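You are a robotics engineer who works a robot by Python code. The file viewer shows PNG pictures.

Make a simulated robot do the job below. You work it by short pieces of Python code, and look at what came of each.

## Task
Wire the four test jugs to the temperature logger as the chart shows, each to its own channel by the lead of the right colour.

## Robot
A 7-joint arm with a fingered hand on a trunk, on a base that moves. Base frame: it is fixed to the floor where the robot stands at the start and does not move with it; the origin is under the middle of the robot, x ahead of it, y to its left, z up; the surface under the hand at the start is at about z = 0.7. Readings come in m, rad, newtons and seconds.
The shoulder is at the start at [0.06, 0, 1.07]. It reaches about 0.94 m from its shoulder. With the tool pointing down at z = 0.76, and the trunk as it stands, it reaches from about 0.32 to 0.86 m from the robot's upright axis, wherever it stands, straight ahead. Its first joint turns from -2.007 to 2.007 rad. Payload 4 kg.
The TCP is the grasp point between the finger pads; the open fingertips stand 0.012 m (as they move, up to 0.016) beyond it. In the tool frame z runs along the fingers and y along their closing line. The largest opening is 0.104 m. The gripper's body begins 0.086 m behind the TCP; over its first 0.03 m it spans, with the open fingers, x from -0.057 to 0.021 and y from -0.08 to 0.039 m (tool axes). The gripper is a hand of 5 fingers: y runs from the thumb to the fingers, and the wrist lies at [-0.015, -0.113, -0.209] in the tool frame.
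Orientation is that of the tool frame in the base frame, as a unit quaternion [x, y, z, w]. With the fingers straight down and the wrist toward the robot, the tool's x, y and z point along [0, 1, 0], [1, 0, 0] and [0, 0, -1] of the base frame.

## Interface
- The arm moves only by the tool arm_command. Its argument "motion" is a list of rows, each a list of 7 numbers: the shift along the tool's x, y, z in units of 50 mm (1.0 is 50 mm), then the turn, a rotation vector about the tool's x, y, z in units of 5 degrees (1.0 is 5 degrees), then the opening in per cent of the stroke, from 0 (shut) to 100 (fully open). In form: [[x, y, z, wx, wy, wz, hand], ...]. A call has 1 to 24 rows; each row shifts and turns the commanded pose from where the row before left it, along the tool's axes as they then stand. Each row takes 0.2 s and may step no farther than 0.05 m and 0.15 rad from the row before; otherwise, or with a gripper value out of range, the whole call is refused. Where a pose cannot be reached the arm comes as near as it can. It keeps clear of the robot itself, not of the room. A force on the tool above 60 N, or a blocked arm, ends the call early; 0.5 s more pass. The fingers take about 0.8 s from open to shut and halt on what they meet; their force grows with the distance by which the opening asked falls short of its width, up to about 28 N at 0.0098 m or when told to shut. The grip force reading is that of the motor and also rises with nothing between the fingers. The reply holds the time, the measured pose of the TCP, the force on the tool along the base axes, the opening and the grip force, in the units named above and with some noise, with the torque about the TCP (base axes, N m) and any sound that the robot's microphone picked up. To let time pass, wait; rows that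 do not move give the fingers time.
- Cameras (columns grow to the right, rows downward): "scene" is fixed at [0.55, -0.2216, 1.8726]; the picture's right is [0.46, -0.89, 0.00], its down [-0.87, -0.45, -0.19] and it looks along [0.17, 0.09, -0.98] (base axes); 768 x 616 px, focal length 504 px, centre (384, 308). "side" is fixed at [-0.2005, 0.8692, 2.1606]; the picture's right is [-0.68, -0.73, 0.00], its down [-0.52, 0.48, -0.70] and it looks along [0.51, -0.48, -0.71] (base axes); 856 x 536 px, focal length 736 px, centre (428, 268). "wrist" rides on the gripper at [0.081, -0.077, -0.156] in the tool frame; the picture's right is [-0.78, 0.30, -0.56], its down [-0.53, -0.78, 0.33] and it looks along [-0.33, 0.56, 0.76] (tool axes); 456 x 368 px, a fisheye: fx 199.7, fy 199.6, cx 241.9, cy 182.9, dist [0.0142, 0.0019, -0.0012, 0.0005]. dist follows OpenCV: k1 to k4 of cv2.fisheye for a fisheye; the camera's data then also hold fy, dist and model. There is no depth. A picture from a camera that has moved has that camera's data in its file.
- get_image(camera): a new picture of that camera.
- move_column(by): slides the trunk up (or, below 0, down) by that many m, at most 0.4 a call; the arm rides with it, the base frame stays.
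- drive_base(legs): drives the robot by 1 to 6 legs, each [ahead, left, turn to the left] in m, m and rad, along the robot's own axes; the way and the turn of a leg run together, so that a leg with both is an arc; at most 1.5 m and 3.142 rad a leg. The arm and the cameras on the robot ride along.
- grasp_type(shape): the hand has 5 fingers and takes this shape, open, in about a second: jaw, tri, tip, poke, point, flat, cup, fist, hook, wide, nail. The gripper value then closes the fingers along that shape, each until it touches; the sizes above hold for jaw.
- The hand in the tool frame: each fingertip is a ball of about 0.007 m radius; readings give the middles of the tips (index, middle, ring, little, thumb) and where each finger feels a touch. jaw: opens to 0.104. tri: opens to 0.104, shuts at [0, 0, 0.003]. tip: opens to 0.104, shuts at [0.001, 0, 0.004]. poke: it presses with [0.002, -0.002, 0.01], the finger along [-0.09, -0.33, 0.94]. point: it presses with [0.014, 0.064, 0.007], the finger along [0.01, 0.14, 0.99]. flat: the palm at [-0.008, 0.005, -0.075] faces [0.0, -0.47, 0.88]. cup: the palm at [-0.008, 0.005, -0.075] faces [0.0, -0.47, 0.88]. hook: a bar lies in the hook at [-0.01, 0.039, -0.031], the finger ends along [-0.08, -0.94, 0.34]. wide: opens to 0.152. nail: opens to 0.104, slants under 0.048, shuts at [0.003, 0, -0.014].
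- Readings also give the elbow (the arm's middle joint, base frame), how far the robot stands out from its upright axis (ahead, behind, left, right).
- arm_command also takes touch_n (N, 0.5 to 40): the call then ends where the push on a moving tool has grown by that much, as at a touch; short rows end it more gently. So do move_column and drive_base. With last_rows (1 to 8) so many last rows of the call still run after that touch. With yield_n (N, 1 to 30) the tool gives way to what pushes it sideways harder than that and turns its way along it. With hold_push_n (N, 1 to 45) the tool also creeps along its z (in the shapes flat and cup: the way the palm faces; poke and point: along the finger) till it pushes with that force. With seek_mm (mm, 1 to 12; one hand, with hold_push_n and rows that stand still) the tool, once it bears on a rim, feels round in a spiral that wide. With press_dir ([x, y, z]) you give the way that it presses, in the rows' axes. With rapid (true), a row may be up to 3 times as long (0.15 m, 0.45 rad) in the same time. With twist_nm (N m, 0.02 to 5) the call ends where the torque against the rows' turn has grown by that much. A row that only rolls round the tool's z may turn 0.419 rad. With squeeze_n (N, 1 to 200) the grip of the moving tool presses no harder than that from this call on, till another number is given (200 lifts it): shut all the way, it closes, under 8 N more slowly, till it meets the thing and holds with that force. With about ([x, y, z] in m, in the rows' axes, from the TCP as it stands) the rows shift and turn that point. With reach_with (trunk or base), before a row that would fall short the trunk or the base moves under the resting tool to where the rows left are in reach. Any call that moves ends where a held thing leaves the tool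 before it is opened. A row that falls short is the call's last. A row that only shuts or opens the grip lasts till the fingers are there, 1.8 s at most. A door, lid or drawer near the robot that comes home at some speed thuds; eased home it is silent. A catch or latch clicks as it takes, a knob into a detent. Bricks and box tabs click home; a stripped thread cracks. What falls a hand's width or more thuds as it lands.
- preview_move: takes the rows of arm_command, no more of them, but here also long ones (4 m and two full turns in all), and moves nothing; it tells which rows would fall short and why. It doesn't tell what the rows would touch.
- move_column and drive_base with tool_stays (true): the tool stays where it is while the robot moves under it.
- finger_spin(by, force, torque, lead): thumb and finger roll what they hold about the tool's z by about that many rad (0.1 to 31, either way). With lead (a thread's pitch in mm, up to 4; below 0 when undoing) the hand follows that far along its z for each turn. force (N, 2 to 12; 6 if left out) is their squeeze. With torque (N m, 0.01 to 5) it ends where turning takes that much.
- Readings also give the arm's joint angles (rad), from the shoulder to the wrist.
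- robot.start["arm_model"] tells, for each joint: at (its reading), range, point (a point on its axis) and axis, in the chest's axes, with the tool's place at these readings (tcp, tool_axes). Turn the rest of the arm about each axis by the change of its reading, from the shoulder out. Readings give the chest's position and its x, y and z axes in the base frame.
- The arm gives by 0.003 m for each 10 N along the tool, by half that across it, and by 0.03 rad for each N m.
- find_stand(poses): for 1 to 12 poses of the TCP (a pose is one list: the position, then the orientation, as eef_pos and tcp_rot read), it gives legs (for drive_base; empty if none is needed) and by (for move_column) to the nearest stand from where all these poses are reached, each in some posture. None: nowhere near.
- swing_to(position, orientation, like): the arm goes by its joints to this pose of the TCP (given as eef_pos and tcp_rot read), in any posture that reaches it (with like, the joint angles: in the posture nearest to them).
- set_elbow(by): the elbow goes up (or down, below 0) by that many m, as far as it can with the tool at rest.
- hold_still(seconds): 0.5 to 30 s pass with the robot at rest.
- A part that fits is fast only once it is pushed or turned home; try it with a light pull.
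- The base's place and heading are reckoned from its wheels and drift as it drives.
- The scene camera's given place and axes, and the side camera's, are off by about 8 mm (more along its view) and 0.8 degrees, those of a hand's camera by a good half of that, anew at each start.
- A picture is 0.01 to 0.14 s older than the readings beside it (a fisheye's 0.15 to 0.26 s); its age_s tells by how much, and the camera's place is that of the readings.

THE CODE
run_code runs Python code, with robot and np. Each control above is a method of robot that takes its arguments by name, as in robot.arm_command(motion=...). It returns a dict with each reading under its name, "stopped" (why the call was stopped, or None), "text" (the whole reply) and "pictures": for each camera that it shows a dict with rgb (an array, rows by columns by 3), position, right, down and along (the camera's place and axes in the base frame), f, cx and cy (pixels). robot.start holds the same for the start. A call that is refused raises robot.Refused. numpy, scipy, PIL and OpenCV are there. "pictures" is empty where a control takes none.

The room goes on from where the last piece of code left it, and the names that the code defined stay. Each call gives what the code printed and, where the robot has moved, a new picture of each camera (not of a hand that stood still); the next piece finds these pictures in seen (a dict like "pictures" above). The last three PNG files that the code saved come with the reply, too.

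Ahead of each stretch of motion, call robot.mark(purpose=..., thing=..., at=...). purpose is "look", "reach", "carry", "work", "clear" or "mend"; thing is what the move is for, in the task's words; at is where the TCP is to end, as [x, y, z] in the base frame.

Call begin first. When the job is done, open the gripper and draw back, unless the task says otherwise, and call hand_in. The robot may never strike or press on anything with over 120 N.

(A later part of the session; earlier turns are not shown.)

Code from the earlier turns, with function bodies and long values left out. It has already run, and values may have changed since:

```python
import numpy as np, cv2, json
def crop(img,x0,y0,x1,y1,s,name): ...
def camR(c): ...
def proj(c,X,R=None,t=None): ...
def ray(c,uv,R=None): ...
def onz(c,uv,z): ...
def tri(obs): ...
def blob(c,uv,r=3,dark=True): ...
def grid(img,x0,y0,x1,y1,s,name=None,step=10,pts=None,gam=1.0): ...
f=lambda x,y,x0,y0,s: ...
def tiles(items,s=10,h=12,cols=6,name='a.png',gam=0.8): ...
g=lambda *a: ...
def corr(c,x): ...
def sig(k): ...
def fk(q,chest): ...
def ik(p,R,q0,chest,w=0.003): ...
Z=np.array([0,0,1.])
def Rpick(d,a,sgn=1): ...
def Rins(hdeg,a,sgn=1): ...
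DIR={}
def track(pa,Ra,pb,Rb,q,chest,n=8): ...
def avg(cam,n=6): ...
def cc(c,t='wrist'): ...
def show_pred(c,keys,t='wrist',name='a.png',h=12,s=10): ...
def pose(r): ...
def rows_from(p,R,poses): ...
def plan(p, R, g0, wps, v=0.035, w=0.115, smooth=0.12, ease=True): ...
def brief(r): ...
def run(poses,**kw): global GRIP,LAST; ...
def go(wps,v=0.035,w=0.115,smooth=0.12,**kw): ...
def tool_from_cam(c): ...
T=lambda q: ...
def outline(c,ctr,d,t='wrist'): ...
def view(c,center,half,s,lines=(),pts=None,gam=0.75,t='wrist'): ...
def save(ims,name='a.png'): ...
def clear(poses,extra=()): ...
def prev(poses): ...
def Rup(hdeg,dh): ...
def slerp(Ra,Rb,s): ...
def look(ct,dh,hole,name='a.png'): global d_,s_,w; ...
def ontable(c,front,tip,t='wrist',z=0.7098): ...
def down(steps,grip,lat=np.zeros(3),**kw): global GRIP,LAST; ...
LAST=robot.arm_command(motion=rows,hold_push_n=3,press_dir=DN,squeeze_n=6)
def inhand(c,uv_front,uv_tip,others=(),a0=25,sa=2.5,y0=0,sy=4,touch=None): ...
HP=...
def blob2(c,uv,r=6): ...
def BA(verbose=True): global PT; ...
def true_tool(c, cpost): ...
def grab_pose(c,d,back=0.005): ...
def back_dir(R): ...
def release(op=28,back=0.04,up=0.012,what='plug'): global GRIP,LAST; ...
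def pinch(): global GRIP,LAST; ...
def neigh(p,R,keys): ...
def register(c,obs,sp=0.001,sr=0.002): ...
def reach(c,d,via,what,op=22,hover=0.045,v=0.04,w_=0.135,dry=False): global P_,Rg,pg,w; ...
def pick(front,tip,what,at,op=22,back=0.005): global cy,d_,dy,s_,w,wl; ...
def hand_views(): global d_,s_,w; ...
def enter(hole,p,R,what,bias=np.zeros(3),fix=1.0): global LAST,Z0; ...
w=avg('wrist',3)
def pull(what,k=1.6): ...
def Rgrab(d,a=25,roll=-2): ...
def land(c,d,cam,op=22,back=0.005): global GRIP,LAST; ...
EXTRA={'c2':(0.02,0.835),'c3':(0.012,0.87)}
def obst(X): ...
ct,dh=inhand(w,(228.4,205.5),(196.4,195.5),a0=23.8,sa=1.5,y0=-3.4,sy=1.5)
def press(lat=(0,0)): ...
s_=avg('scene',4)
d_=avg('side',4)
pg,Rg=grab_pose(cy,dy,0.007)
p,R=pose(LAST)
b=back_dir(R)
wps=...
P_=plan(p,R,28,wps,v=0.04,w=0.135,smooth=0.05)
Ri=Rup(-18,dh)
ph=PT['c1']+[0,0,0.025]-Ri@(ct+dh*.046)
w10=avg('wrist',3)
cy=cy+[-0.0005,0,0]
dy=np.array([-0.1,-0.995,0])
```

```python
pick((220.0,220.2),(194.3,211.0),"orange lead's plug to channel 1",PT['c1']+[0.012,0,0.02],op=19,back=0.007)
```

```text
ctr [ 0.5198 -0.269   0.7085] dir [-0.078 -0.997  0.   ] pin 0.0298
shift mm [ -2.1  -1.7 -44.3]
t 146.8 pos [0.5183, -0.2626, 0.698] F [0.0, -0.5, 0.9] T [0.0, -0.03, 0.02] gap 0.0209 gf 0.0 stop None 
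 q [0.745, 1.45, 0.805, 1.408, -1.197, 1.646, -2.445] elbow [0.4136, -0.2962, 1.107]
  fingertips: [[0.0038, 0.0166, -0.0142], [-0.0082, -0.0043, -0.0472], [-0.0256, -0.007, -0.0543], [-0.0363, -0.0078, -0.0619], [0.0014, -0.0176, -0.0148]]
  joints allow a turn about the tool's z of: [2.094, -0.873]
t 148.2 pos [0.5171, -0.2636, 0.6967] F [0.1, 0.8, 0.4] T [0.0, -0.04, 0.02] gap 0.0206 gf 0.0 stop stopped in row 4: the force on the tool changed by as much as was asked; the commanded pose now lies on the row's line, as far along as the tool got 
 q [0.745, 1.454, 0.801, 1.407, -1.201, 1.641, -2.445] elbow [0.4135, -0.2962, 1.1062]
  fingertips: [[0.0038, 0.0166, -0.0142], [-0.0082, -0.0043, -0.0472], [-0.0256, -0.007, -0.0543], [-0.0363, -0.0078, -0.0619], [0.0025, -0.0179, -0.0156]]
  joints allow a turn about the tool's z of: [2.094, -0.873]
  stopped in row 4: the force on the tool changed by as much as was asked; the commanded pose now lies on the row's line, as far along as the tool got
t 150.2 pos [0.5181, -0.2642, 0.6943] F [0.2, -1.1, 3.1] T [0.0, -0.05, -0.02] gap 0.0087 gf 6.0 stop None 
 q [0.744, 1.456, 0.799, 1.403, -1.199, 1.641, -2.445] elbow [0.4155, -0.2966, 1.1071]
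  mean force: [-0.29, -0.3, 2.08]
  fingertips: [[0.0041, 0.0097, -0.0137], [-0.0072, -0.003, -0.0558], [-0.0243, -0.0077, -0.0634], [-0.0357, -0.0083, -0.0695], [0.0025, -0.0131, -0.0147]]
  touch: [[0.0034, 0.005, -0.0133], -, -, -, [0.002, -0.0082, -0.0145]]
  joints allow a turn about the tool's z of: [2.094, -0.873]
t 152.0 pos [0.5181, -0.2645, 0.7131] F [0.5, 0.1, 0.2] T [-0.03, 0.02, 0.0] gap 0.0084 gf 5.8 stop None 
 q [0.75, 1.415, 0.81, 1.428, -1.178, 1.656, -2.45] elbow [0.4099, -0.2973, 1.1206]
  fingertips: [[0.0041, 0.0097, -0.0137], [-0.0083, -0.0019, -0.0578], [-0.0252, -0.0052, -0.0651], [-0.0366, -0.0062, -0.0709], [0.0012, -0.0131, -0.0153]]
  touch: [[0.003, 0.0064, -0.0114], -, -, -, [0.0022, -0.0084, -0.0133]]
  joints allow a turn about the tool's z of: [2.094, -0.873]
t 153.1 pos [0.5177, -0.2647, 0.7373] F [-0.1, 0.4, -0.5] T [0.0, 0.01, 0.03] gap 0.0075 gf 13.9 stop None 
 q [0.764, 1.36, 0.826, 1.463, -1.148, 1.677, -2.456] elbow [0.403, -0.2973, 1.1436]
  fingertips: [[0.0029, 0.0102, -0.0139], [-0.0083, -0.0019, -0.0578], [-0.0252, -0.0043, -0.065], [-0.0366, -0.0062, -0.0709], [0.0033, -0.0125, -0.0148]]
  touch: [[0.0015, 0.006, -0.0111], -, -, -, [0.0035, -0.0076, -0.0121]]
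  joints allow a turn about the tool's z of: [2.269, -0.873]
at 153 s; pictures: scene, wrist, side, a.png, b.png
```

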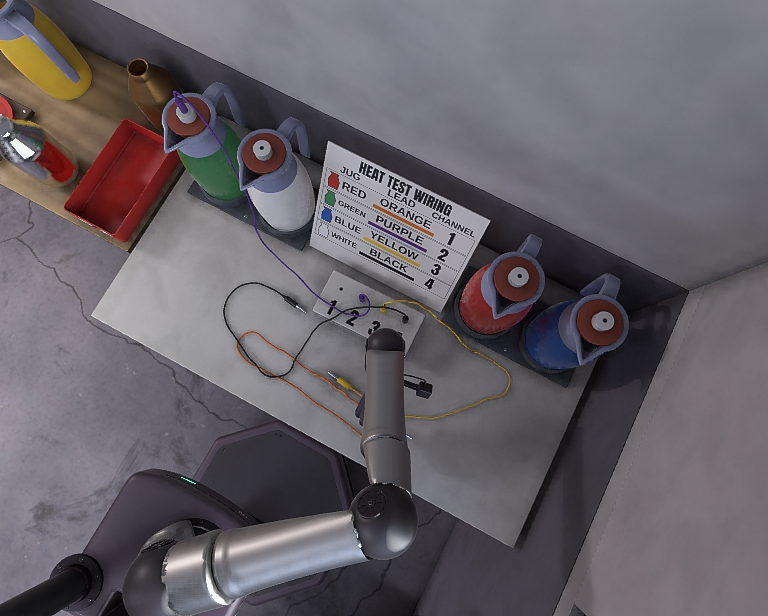

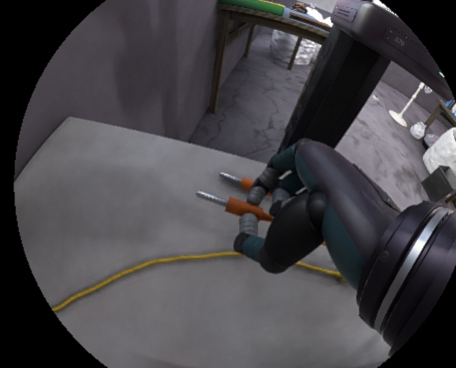

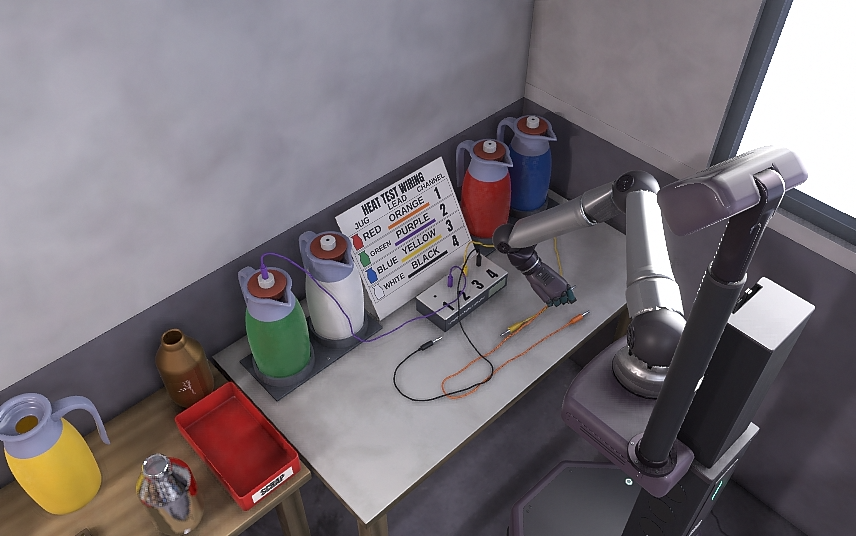

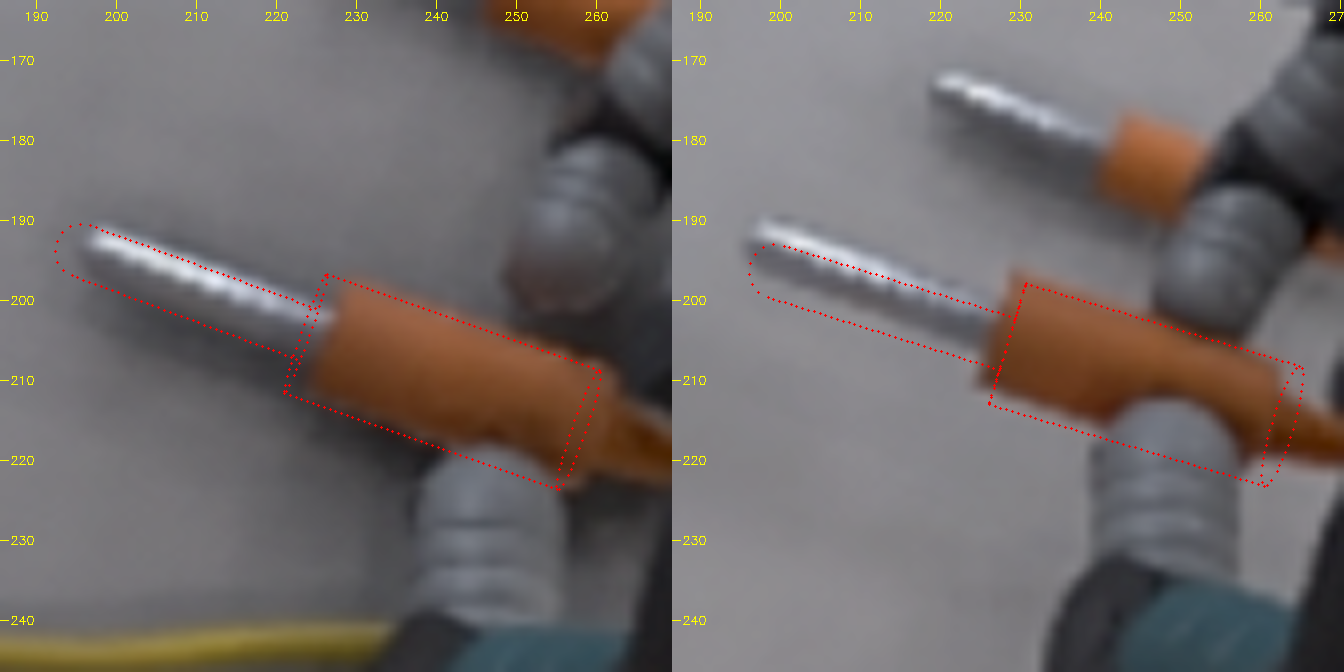

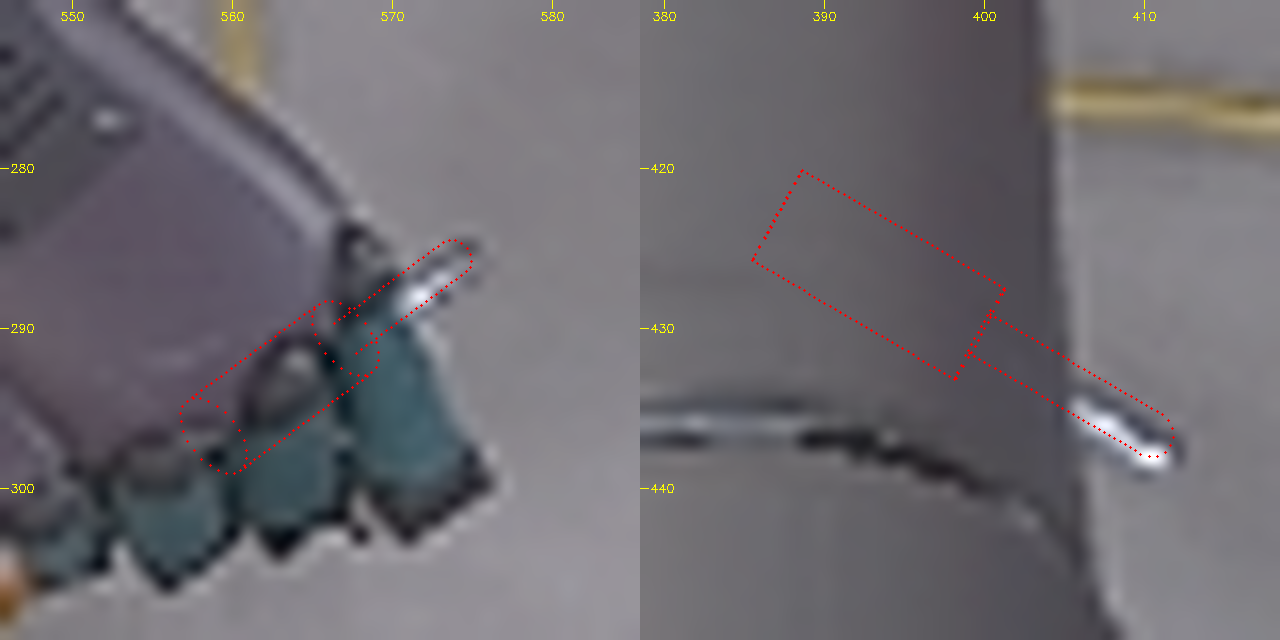

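```python
TOUCH=np.array([0.003,-0.001,-0.0122])
ct,dh=inhand(w,(227.0,203.5),(195.2,192.3),[('scene',s_,(400.8,431.6),(412.2,438.2))],a0=23,sa=2,y0=-1,sy=2.5)
Ri=Rup(-18,dh); tipT=ct+dh*0.046
ph=PT['c1']+[0,0,0.03]-Ri@tipT
p,R=pose(LAST)
P_=plan(p,R,0,[(np.array([0.53,-0.24,0.80]),slerp(R,Ri,0.12),0),(np.array([0.59,-0.09,0.87]),slerp(R,Ri,0.65),0),(np.array([0.69,0.0,0.865]),slerp(R,Ri,0.97),0),(ph,Ri,0)],v=0.032,w=0.125)
clear(P_,[('tip',tipT,.003)]); prev(P_); neigh(ph-[0,0,0.062],Ri,['c2'])
robot.mark(purpose="carry",thing="orange lead's plug to channel 1",at=[float(x) for x in ph-[0,0,0.06]])
run(P_)
look(ct,dh,PT['c1'])
```

```text
ctr [  7.6  -0.7 -10.7] a 22.1 ytilt -2.4 tip [50.2 -2.6  6.6] res [-0.2  0.2  0.   0.1 -0.2 -0.6  0.3 -0.4 -0.6  1.   1.7 -0.4  0. ]
rows 22 near: {('thb', 'plugc2'): (0.016, 21), ('thIP', 'plugc2'): (0.005, 21)}
every row is in reach
c2 [('thIP', 0.018)]
t 158.0 pos [0.7461, -0.0132, 0.8344] F [-0.4, 0.4, -0.6] T [-0.03, -0.01, -0.01] gap 0.0075 gf 13.4 stop None 
 q [0.504, 1.094, 0.562, 1.937, -0.471, -0.885, -1.674] elbow [0.4313, -0.2081, 1.2254]
  fingertips: [[0.0029, 0.0102, -0.0139], [-0.0083, -0.0019, -0.0578], [-0.0252, -0.0043, -0.065], [-0.0366, -0.0062, -0.0709], [0.0033, -0.0125, -0.0148]]
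  touch: [[0.0029, 0.0058, -0.0114], -, -, -, [0.0043, -0.0078, -0.0117]]
  joints allow a turn about the tool's z of: [1.745, -4.363]
 rows 22 err mm [-0.3  0.3 -0.7] deg [-0.03 -0.28  0.03]
tool [ 0.746  -0.0124  0.8351] tip [ 0.7338 -0.0092  0.786 ] axis [ 0.002 -0.003 -1.   ] tip-hole mm [-0.3  0.9 29.9]
at 158 s; pictures: scene, wrist, side, a.png, b.png
```

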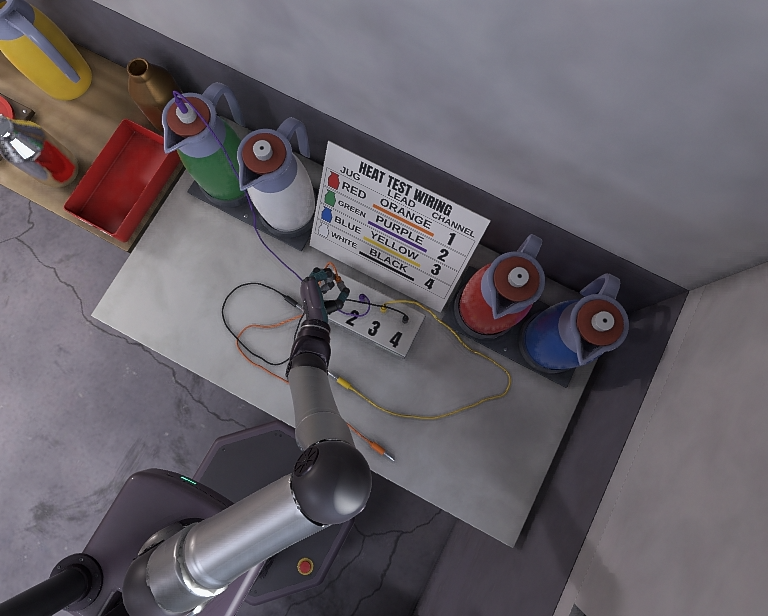

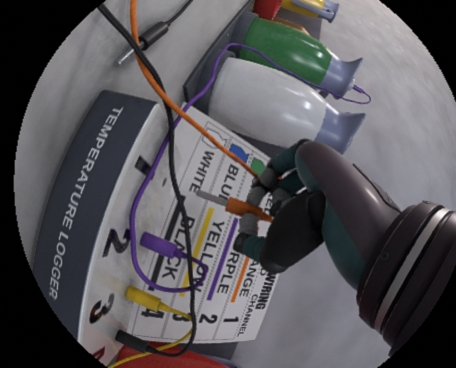

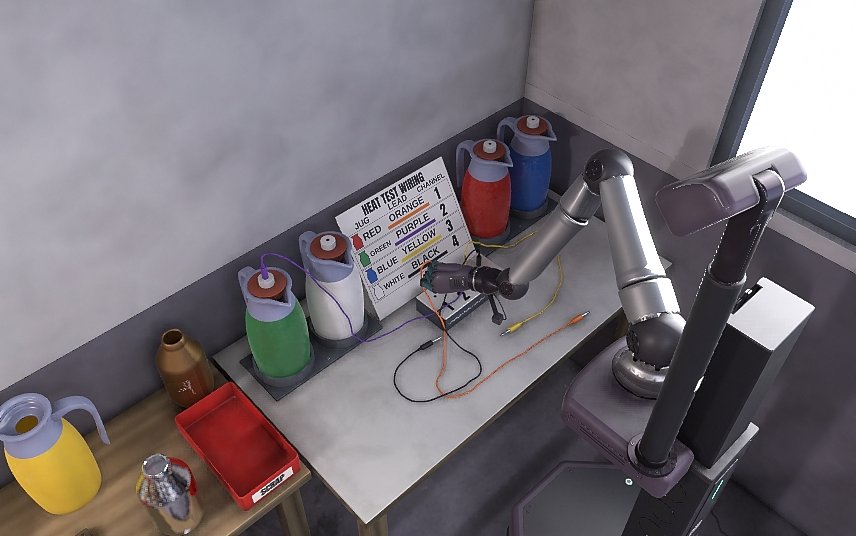

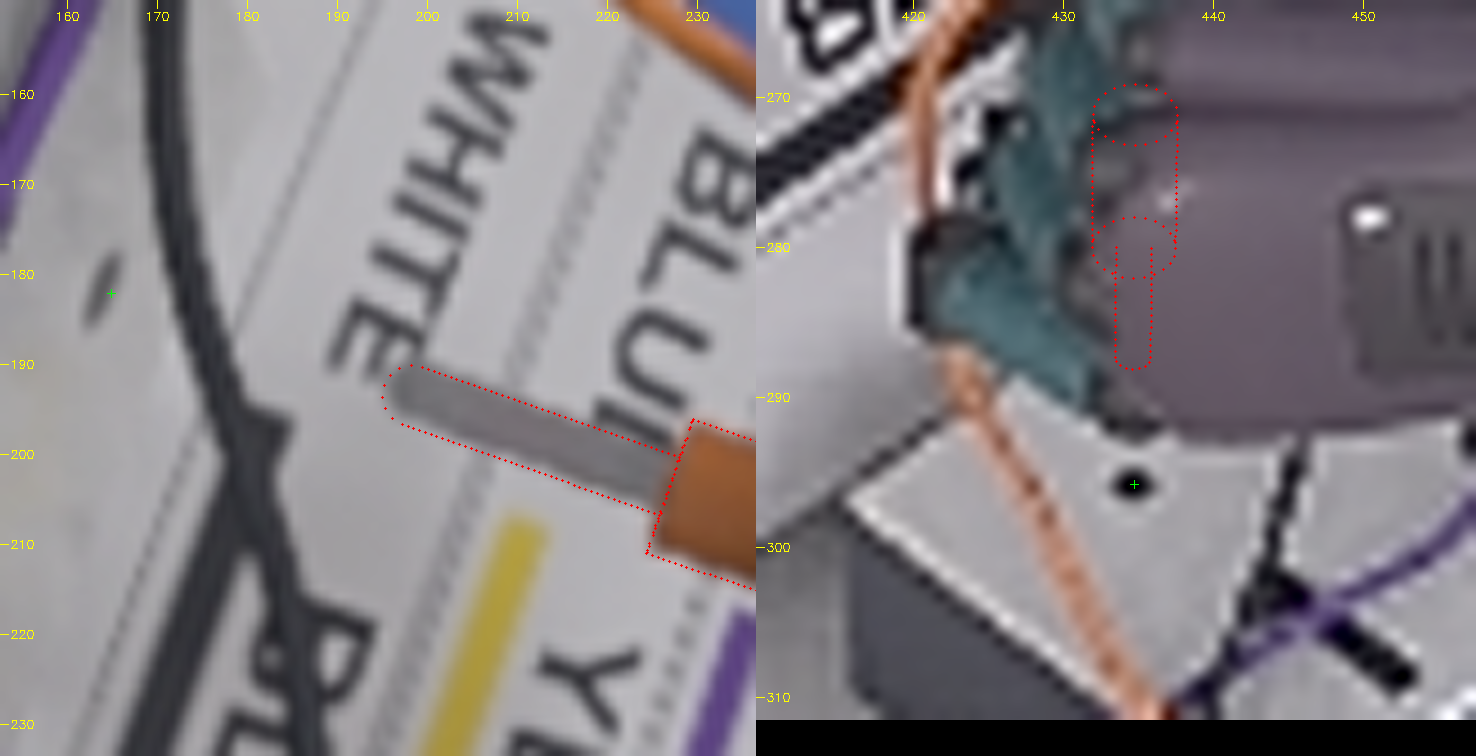

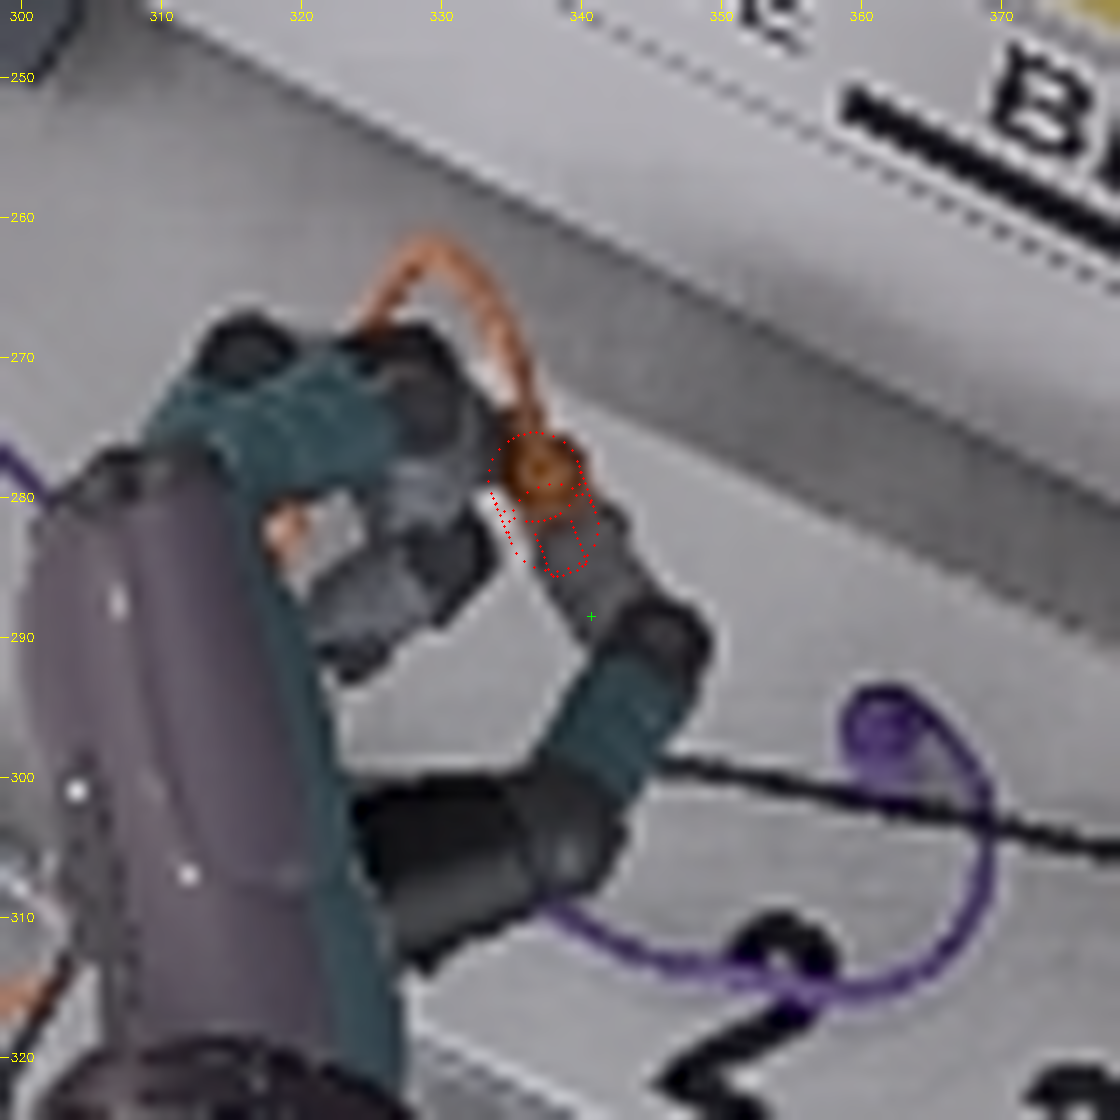

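```python
import inspect
print(PT)
print(ct,dh)
save([w['rgb']],'w.png') if False else None
```

```text
{'c1': array([ 0.73410231, -0.01012078,  0.75603467]), 'c2': array([ 0.73592664, -0.06493888,  0.75606561]), 'c3': array([ 0.73775121, -0.11974874,  0.75609117]), 'c4': array([ 0.73957686, -0.17454518,  0.75611357]), 'jg': array([0.85411133, 0.38161753, 1.00772608]), 'jw': array([0.85881115, 0.21049319, 1.00790113]), 'jr': array([ 0.86856643, -0.32761655,  1.00775209]), 'jb': array([ 0.86782608, -0.49598909,  1.00777077]), 'lNLb': array([0.66009229, 0.0227698 , 0.70388445]), 'chTL': array([0.95110919, 0.12378013, 0.96526321]), 'chBL': array([0.80000887, 0.12157066, 0.70635992]), 'chTR': array([ 0.95505762, -0.23511095,  0.96593371]), 'scr': array([0.78792923, 0.29571133, 0.71032199]), 'plNR': array([0.7771576 , 0.13113333, 0.7054174 ]), 'plNL': array([0.77259993, 0.45835309, 0.70712688]), 'tNL': array([0.39867404, 0.49268056, 0.7015765 ]), 'pB': array([0.6612491 , 0.36168196, 0.70833176]), 'pA': array([0.70811626, 0.32461772, 0.70833444]), 'kA': array([0.6491292 , 0.08915503, 0.70830499]), 'kB': array([0.59148201, 0.07646666, 0.70855392]), 'yA': array([ 0.61068564, -0.11651243,  0.70820849]), 'yB': array([ 0.55289442, -0.11723836,  0.70856721]), 'oA': array([ 0.52166831, -0.26694747,  0.70852759]), 'oB': array([ 0.46064876, -0.25739555,  0.70833056])}
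[ 0.00758707 -0.00068566 -0.01065823] [ 0.92560387 -0.04163246  0.37619705]
at 158 s; pictures: none, as the robot has not moved
```

```python
print(HP)
p,R=tool_from_cam(w); c=p+R@ct; d=R@dh
save([view(w,c+d*.05,70,7,outline(w,c,d),pts=[PT['c1'],PT['c2'],PT['c3'],PT['c4']])],'a.png')
```

```text
[('idx', [0.003, 0.011, -0.013], 0.008), ('thb', [0.003, -0.014, -0.015], 0.008), ('pip', [0.008, 0.045, -0.04], 0.009), ('thIP', [0.008, -0.038, -0.024], 0.009), ('mid', [-0.01, 0.002, -0.038], 0.008), ('ring', [-0.027, -0.003, -0.044], 0.008), ('lit', [-0.042, -0.003, -0.05], 0.009), ('mcp', [0.012, 0.026, -0.078], 0.012), ('mcp4', [-0.047, 0.015, -0.085], 0.012), ('thb2', [0.004, -0.045, -0.06], 0.018), ('palm', [-0.017, -0.03, -0.12], 0.04), ('cam', [0.085, -0.083, -0.165], 0.028), ('wr', [-0.015, -0.113, -0.209], 0.05)]
at 158 s; pictures: a.png
```

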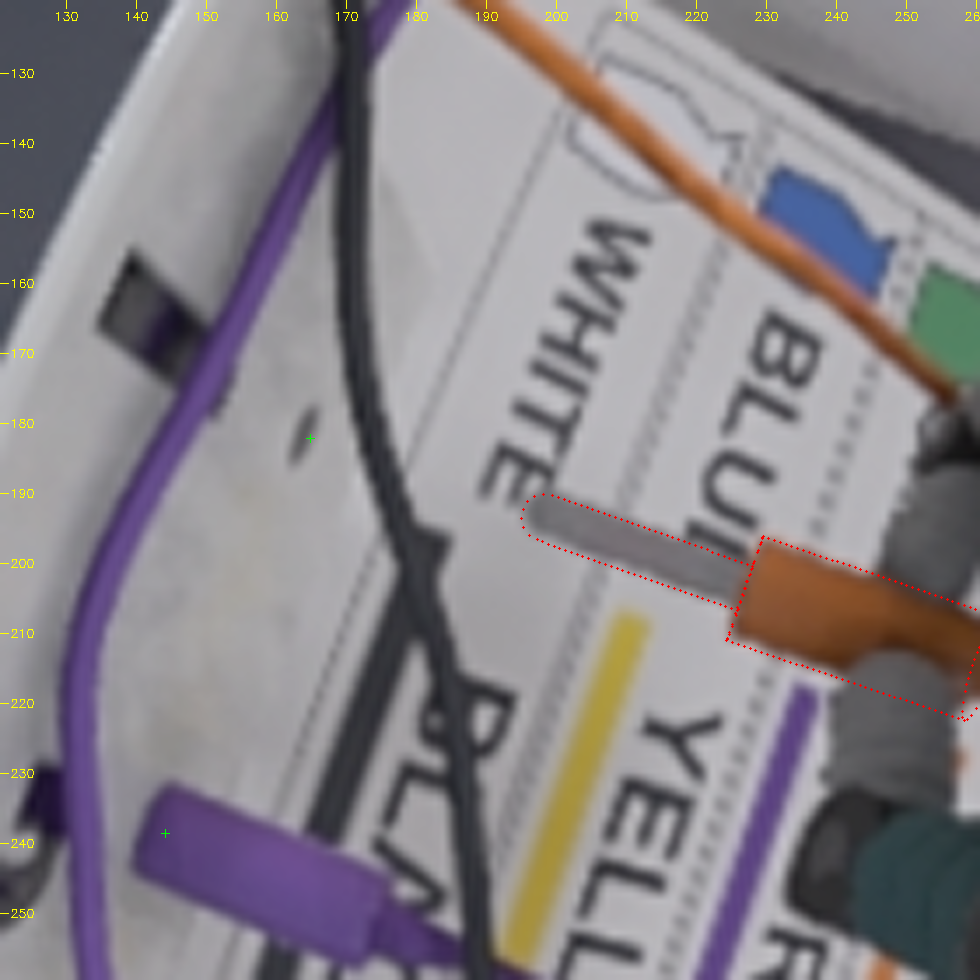

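```python
uv=blob2(w,(163.9,181.8),5); print(uv)
p,R=register(w,{'c1':uv})
what='orange plug into channel 1'
dep=enter(PT['c1'],p,R,what,fix=0.6)
look(ct,dh,PT['c1'])
```

```text
[163.94076416 181.51315966]
reg [0.7 0.5 0.3] [-0.02  0.03 -0.01] [0.04 0.03]
tip off mm [ 0.   0.8 30.9]
t 161.0 pos [0.7467, -0.0129, 0.7945] F [-0.8, -0.8, 3.3] T [-0.02, 0.06, 0.0] gap 0.0075 gf 14.8 stop None 
 q [0.487, 1.218, 0.529, 1.874, -0.513, -0.934, -1.696] elbow [0.4506, -0.214, 1.1889]
  fingertips: [[0.0045, 0.0104, -0.0137], [-0.0083, -0.0019, -0.0578], [-0.0252, -0.0043, -0.065], [-0.0366, -0.0062, -0.0709], [0.0019, -0.0129, -0.0148]]
  touch: [[0.0025, 0.0058, -0.0111], -, -, -, [0.004, -0.0078, -0.011]]
  joints allow a turn about the tool's z of: [1.396, -4.014]
depth 0.0098
tool [ 0.7465 -0.0134  0.7938] tip [ 0.7343 -0.0102  0.7448] axis [ 0.001 -0.003 -1.   ] tip-hole mm [  0.2  -0.1 -11.3]
at 161 s; pictures: scene, wrist, side, a.png, b.png
```

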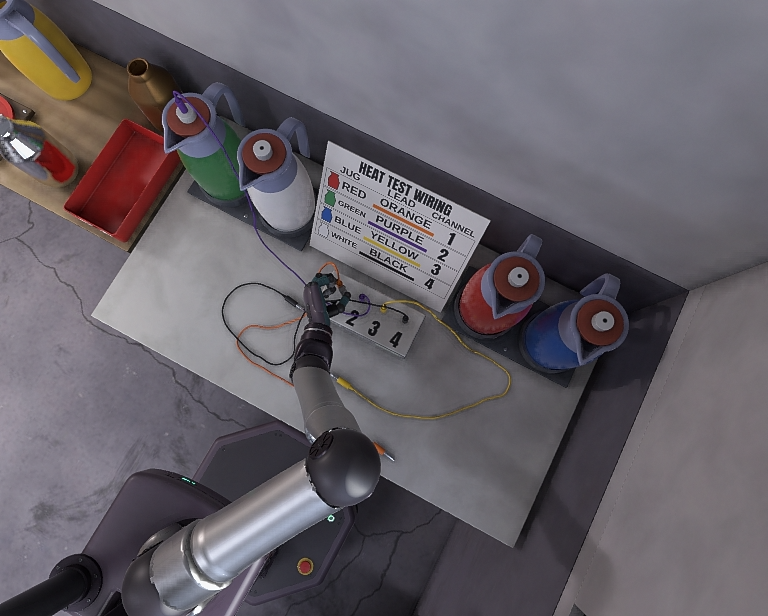

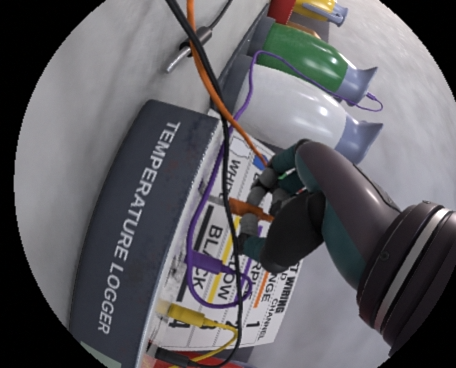

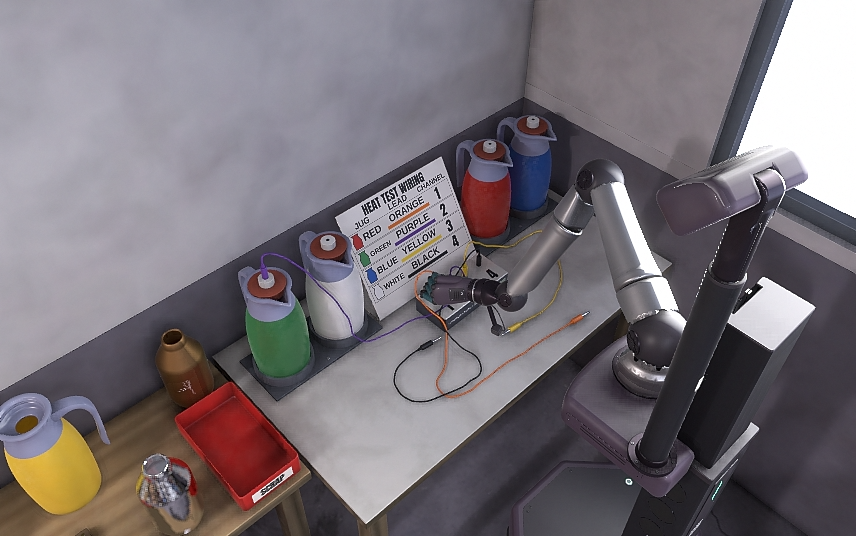

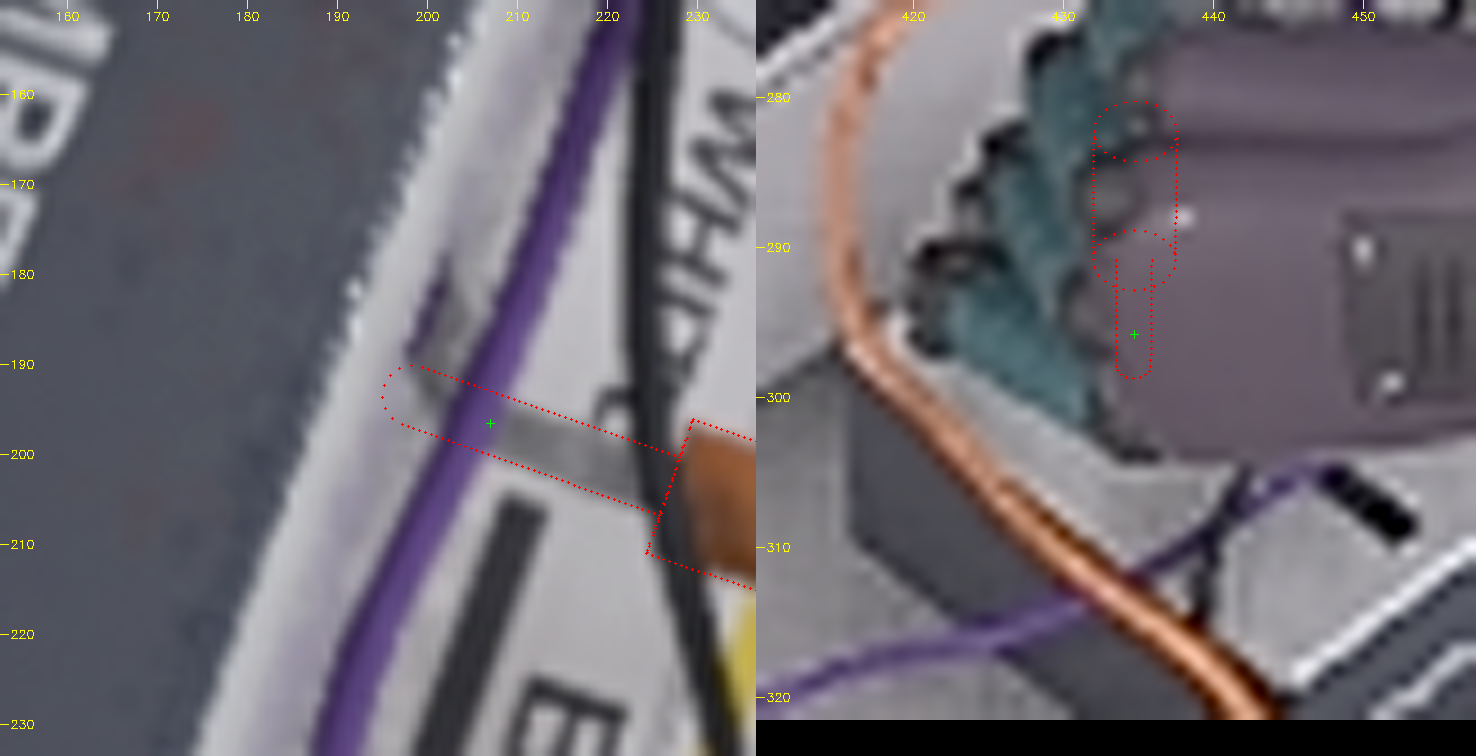

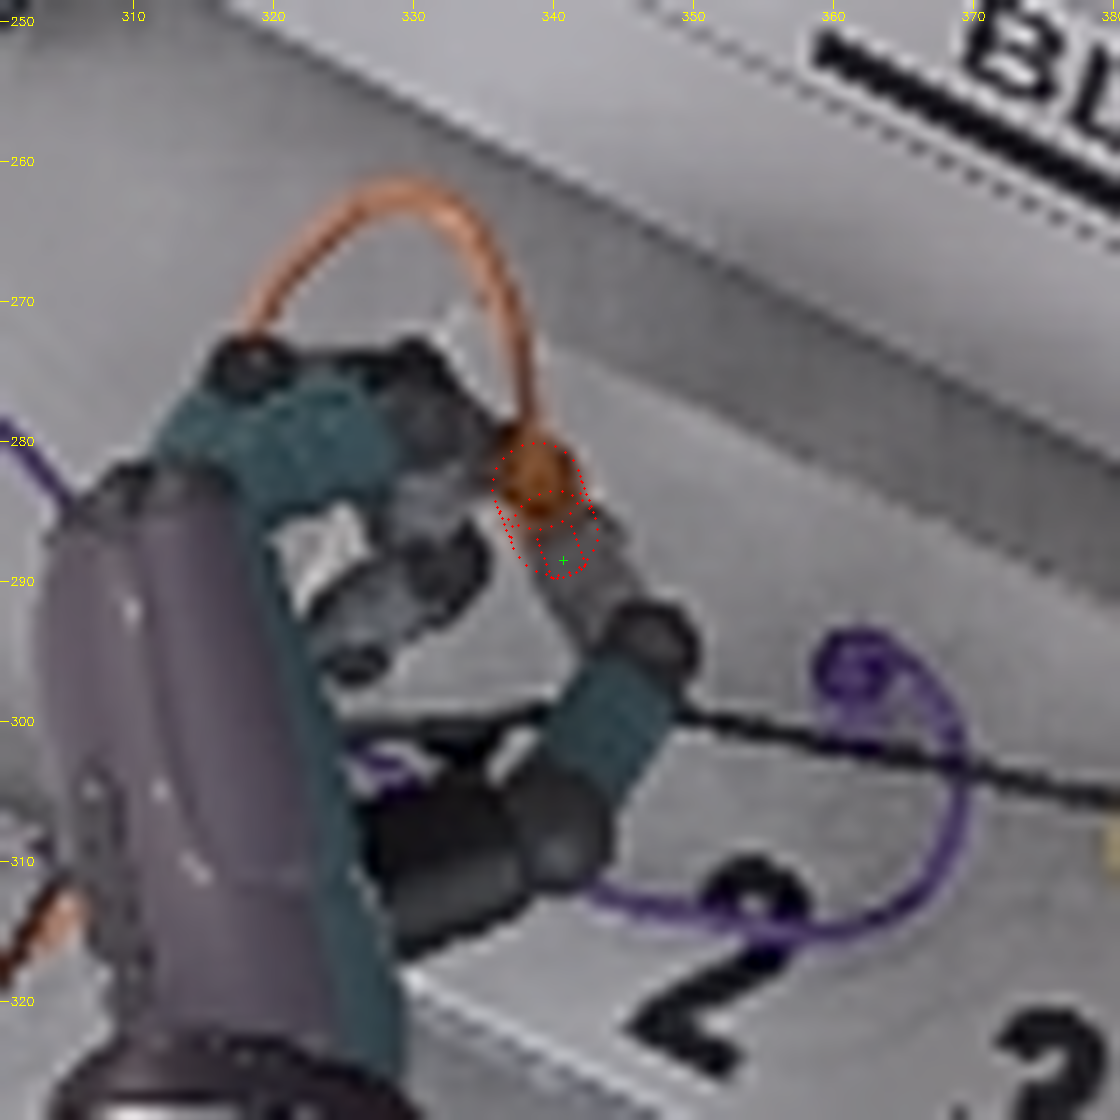

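```python
press(lat=(-0.0001,-0.0001))
print(LAST['text'][:600])
if 'snap' in LAST['text']:
    pull(what)
look(ct,dh,PT['c1'])
```

```text
t 164.4 pos [0.7445, -0.0126, 0.7714] F [-0.8, 0.0, 3.9] T [-0.01, 0.01, 0.02] gap 0.0064 gf 26.6 stop stopped in row 14: the force on the tool changed by as much as was asked; the commanded pose now lies on the row's line, as far along as the tool got 
 q [0.483, 1.278, 0.515, 1.843, -0.543, -0.958, -1.702] elbow [0.4534, -0.2187, 1.1662]
  fingertips: [[0.0045, 0.0104, -0.0137], [-0.0083, -0.0019, -0.0578], [-0.0252, -0.0043, -0.065], [-0.0362, -0.0056, -0.0695], [0.0003, -0.0119, -0.0158]]
  touch: [[0.0028, 0.0061, -0.0106], -, -, -, [0.0017, -0.0063, -0.0121]]
  joints allow a turn about the tool's z of: [1.396, -3.84]
  heard: snap
  stopped in row 14: the force on the tool changed by as much as was asked; the commanded pose now lies on the row's line, as far along as the tool got
depth 0.0329
clock: 164.4
eef_pos: [0.7445, -0.0126, 0.7714]
tcp_rot: [0.14, 0.816, -0.068, 0.557]
contact_force: [-0.8, 0.0, 3.9]
torque: [-0.01, 0.01, 0.02]
finger_gap: 0.0064
grip_force: 26.6
shape: nail
fingertips: [[0.0045, 0.0104, -0.0137], [-0.0083, -0.0019, -0.0578], [-0.0252, -0.0043, -0.065], [-0.0362, -0.0056, -0.0695], [0.0003, -0.0119, -0.0158]]
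touch: [[0.0028, 0.0061, -0.0106], -, -, -, [0.0017, -0.0063, -0.0121]]
joint angles: [0.483, 1.278, 0.515, 1.843, -0.543, -0.958, -1.702]
elbow: [0.4534, -0.2187, 1.1662]
joints allow a turn about the tool's z of: [1.396, -3.84]
trunk travel left (dow
t 165.7 pos [0.7445, -0.0135, 0.7727] F [-2.9, 0.2, -5.3] T [-0.1, -0.05, 0.0] gap 0.0051 gf 27.4 stop None 
 q [0.483, 1.265, 0.515, 1.852, -0.538, -0.955, -1.702] elbow [0.4529, -0.2126, 1.1702]
  mean force: [-0.64, 0.87, -3.72]
  fingertips: [[0.0027, 0.0101, -0.0127], [-0.0077, -0.0022, -0.0588], [-0.0259, -0.0042, -0.0663], [-0.0362, -0.006, -0.0715], [0.0006, -0.0117, -0.0158]]
  touch: [[0.0033, 0.0055, -0.0097], -, -, -, [0.0035, -0.008, -0.011]]
  joints allow a turn about the tool's z of: [1.396, -3.84]
tool [ 0.7454 -0.0138  0.7738] tip [ 0.7333 -0.0106  0.7248] axis [ 0.003 -0.005 -1.   ] tip-hole mm [ -0.8  -0.5 -31.3]
at 166 s; pictures: scene, wrist, side, a.png, b.png
```

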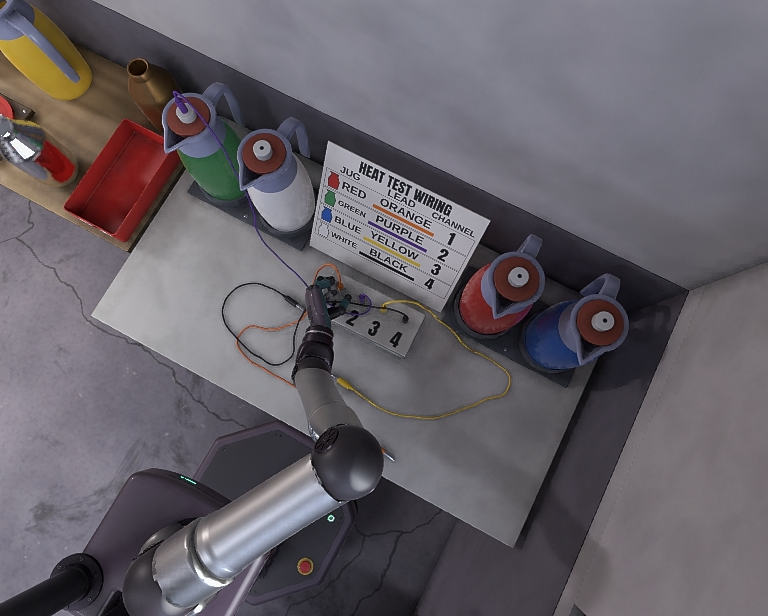

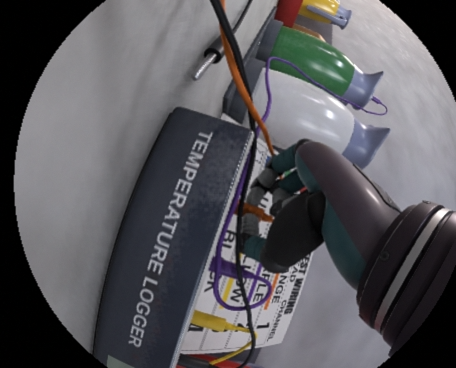

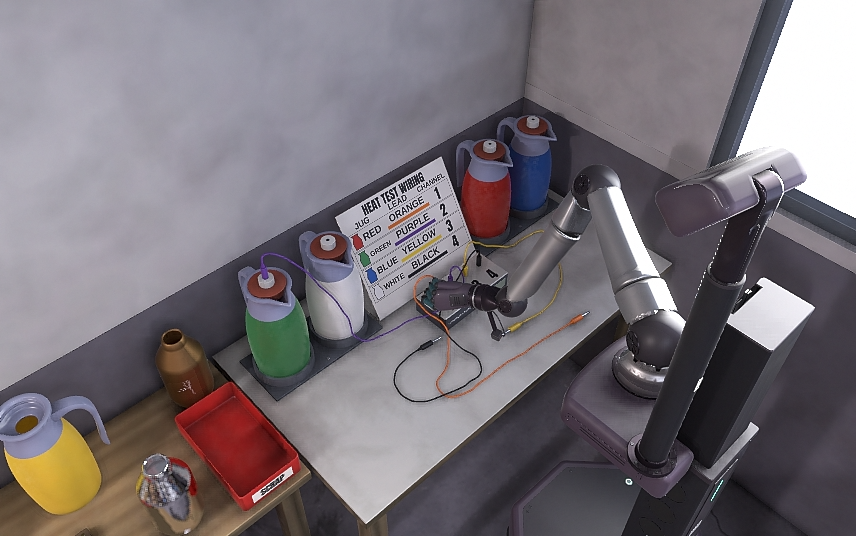

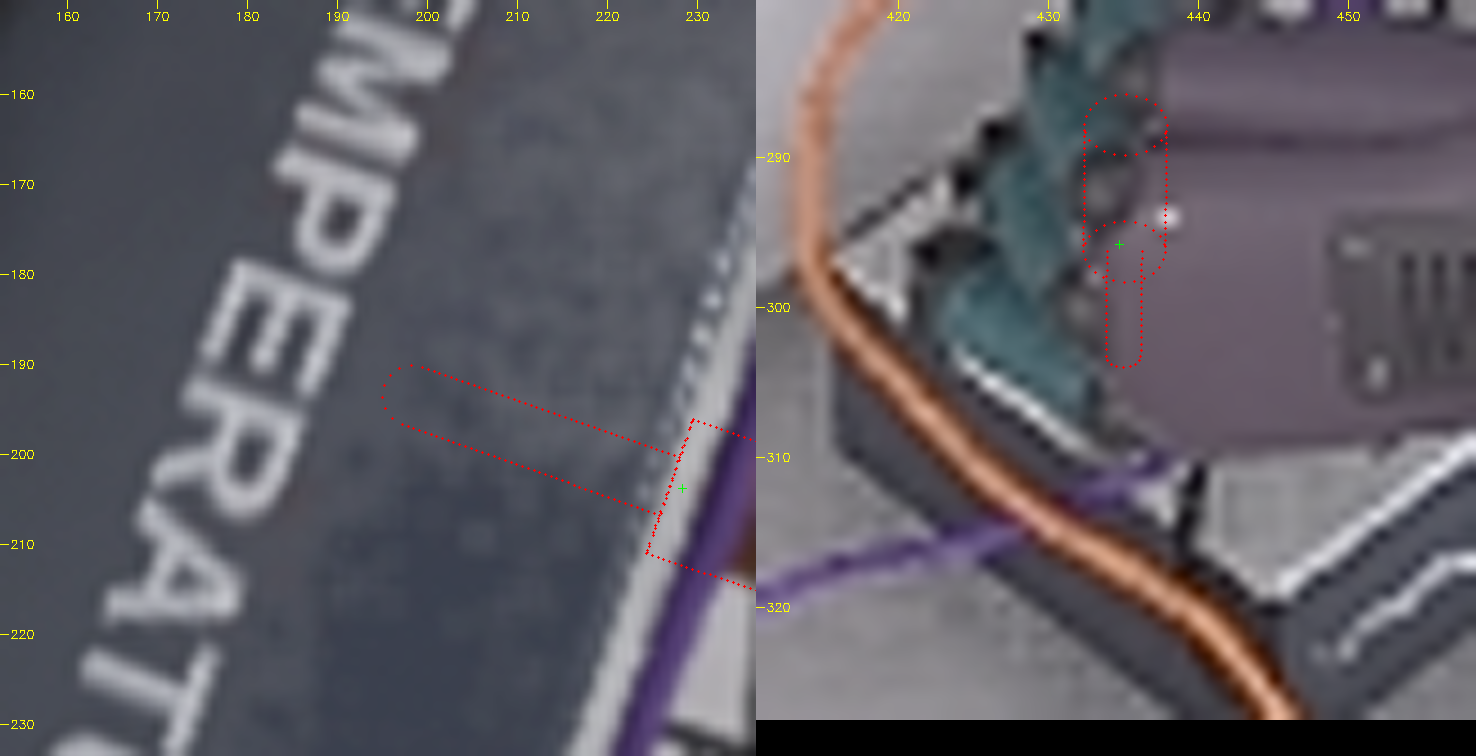

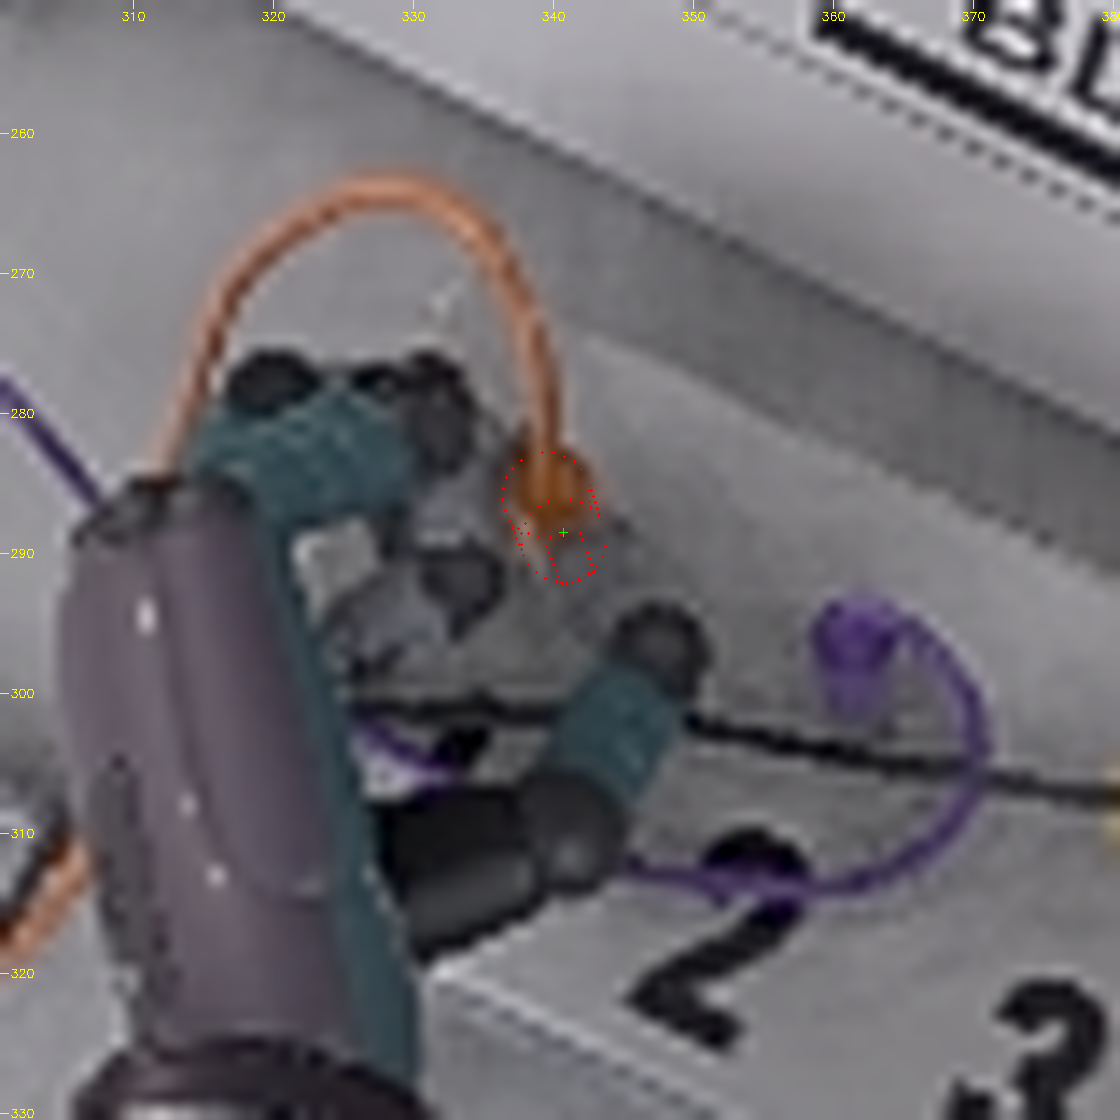

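```python
release(op=26,back=0.04,up=0.022,what='orange plug in channel 1')
w=avg('wrist',5); s_=avg('scene',6); d_=avg('side',6)
save([grid(s_['rgb'],205,245,375,395,7,gam=0.75)],'a.png')
save([grid(d_['rgb'],370,265,520,415,7,gam=0.75)],'b.png')
save([grid(w['rgb'],100,0,400,368,3,gam=0.75)],'c.png')
```

```text
t 168.5 pos [0.7069, -0.0014, 0.798] F [-0.3, 0.3, 0.0] T [-0.02, -0.02, -0.04] gap 0.0276 gf 0.1 stop None 
 q [0.485, 1.192, 0.524, 2.004, -0.478, -1.033, -1.744] elbow [0.4457, -0.2125, 1.1937]
  fingertips: [[0.0017, 0.0213, -0.0136], [-0.0084, -0.0043, -0.0463], [-0.025, -0.0067, -0.0542], [-0.0362, -0.0093, -0.0628], [0.0021, -0.0219, -0.0146]]
  joints allow a turn about the tool's z of: [1.396, -3.84]
 rows 4 err mm [0.7 0.6 3.3] deg [ 0.07  0.06 -0.08]
at 168 s; pictures: scene, wrist, side, a.png, b.png, c.png
```

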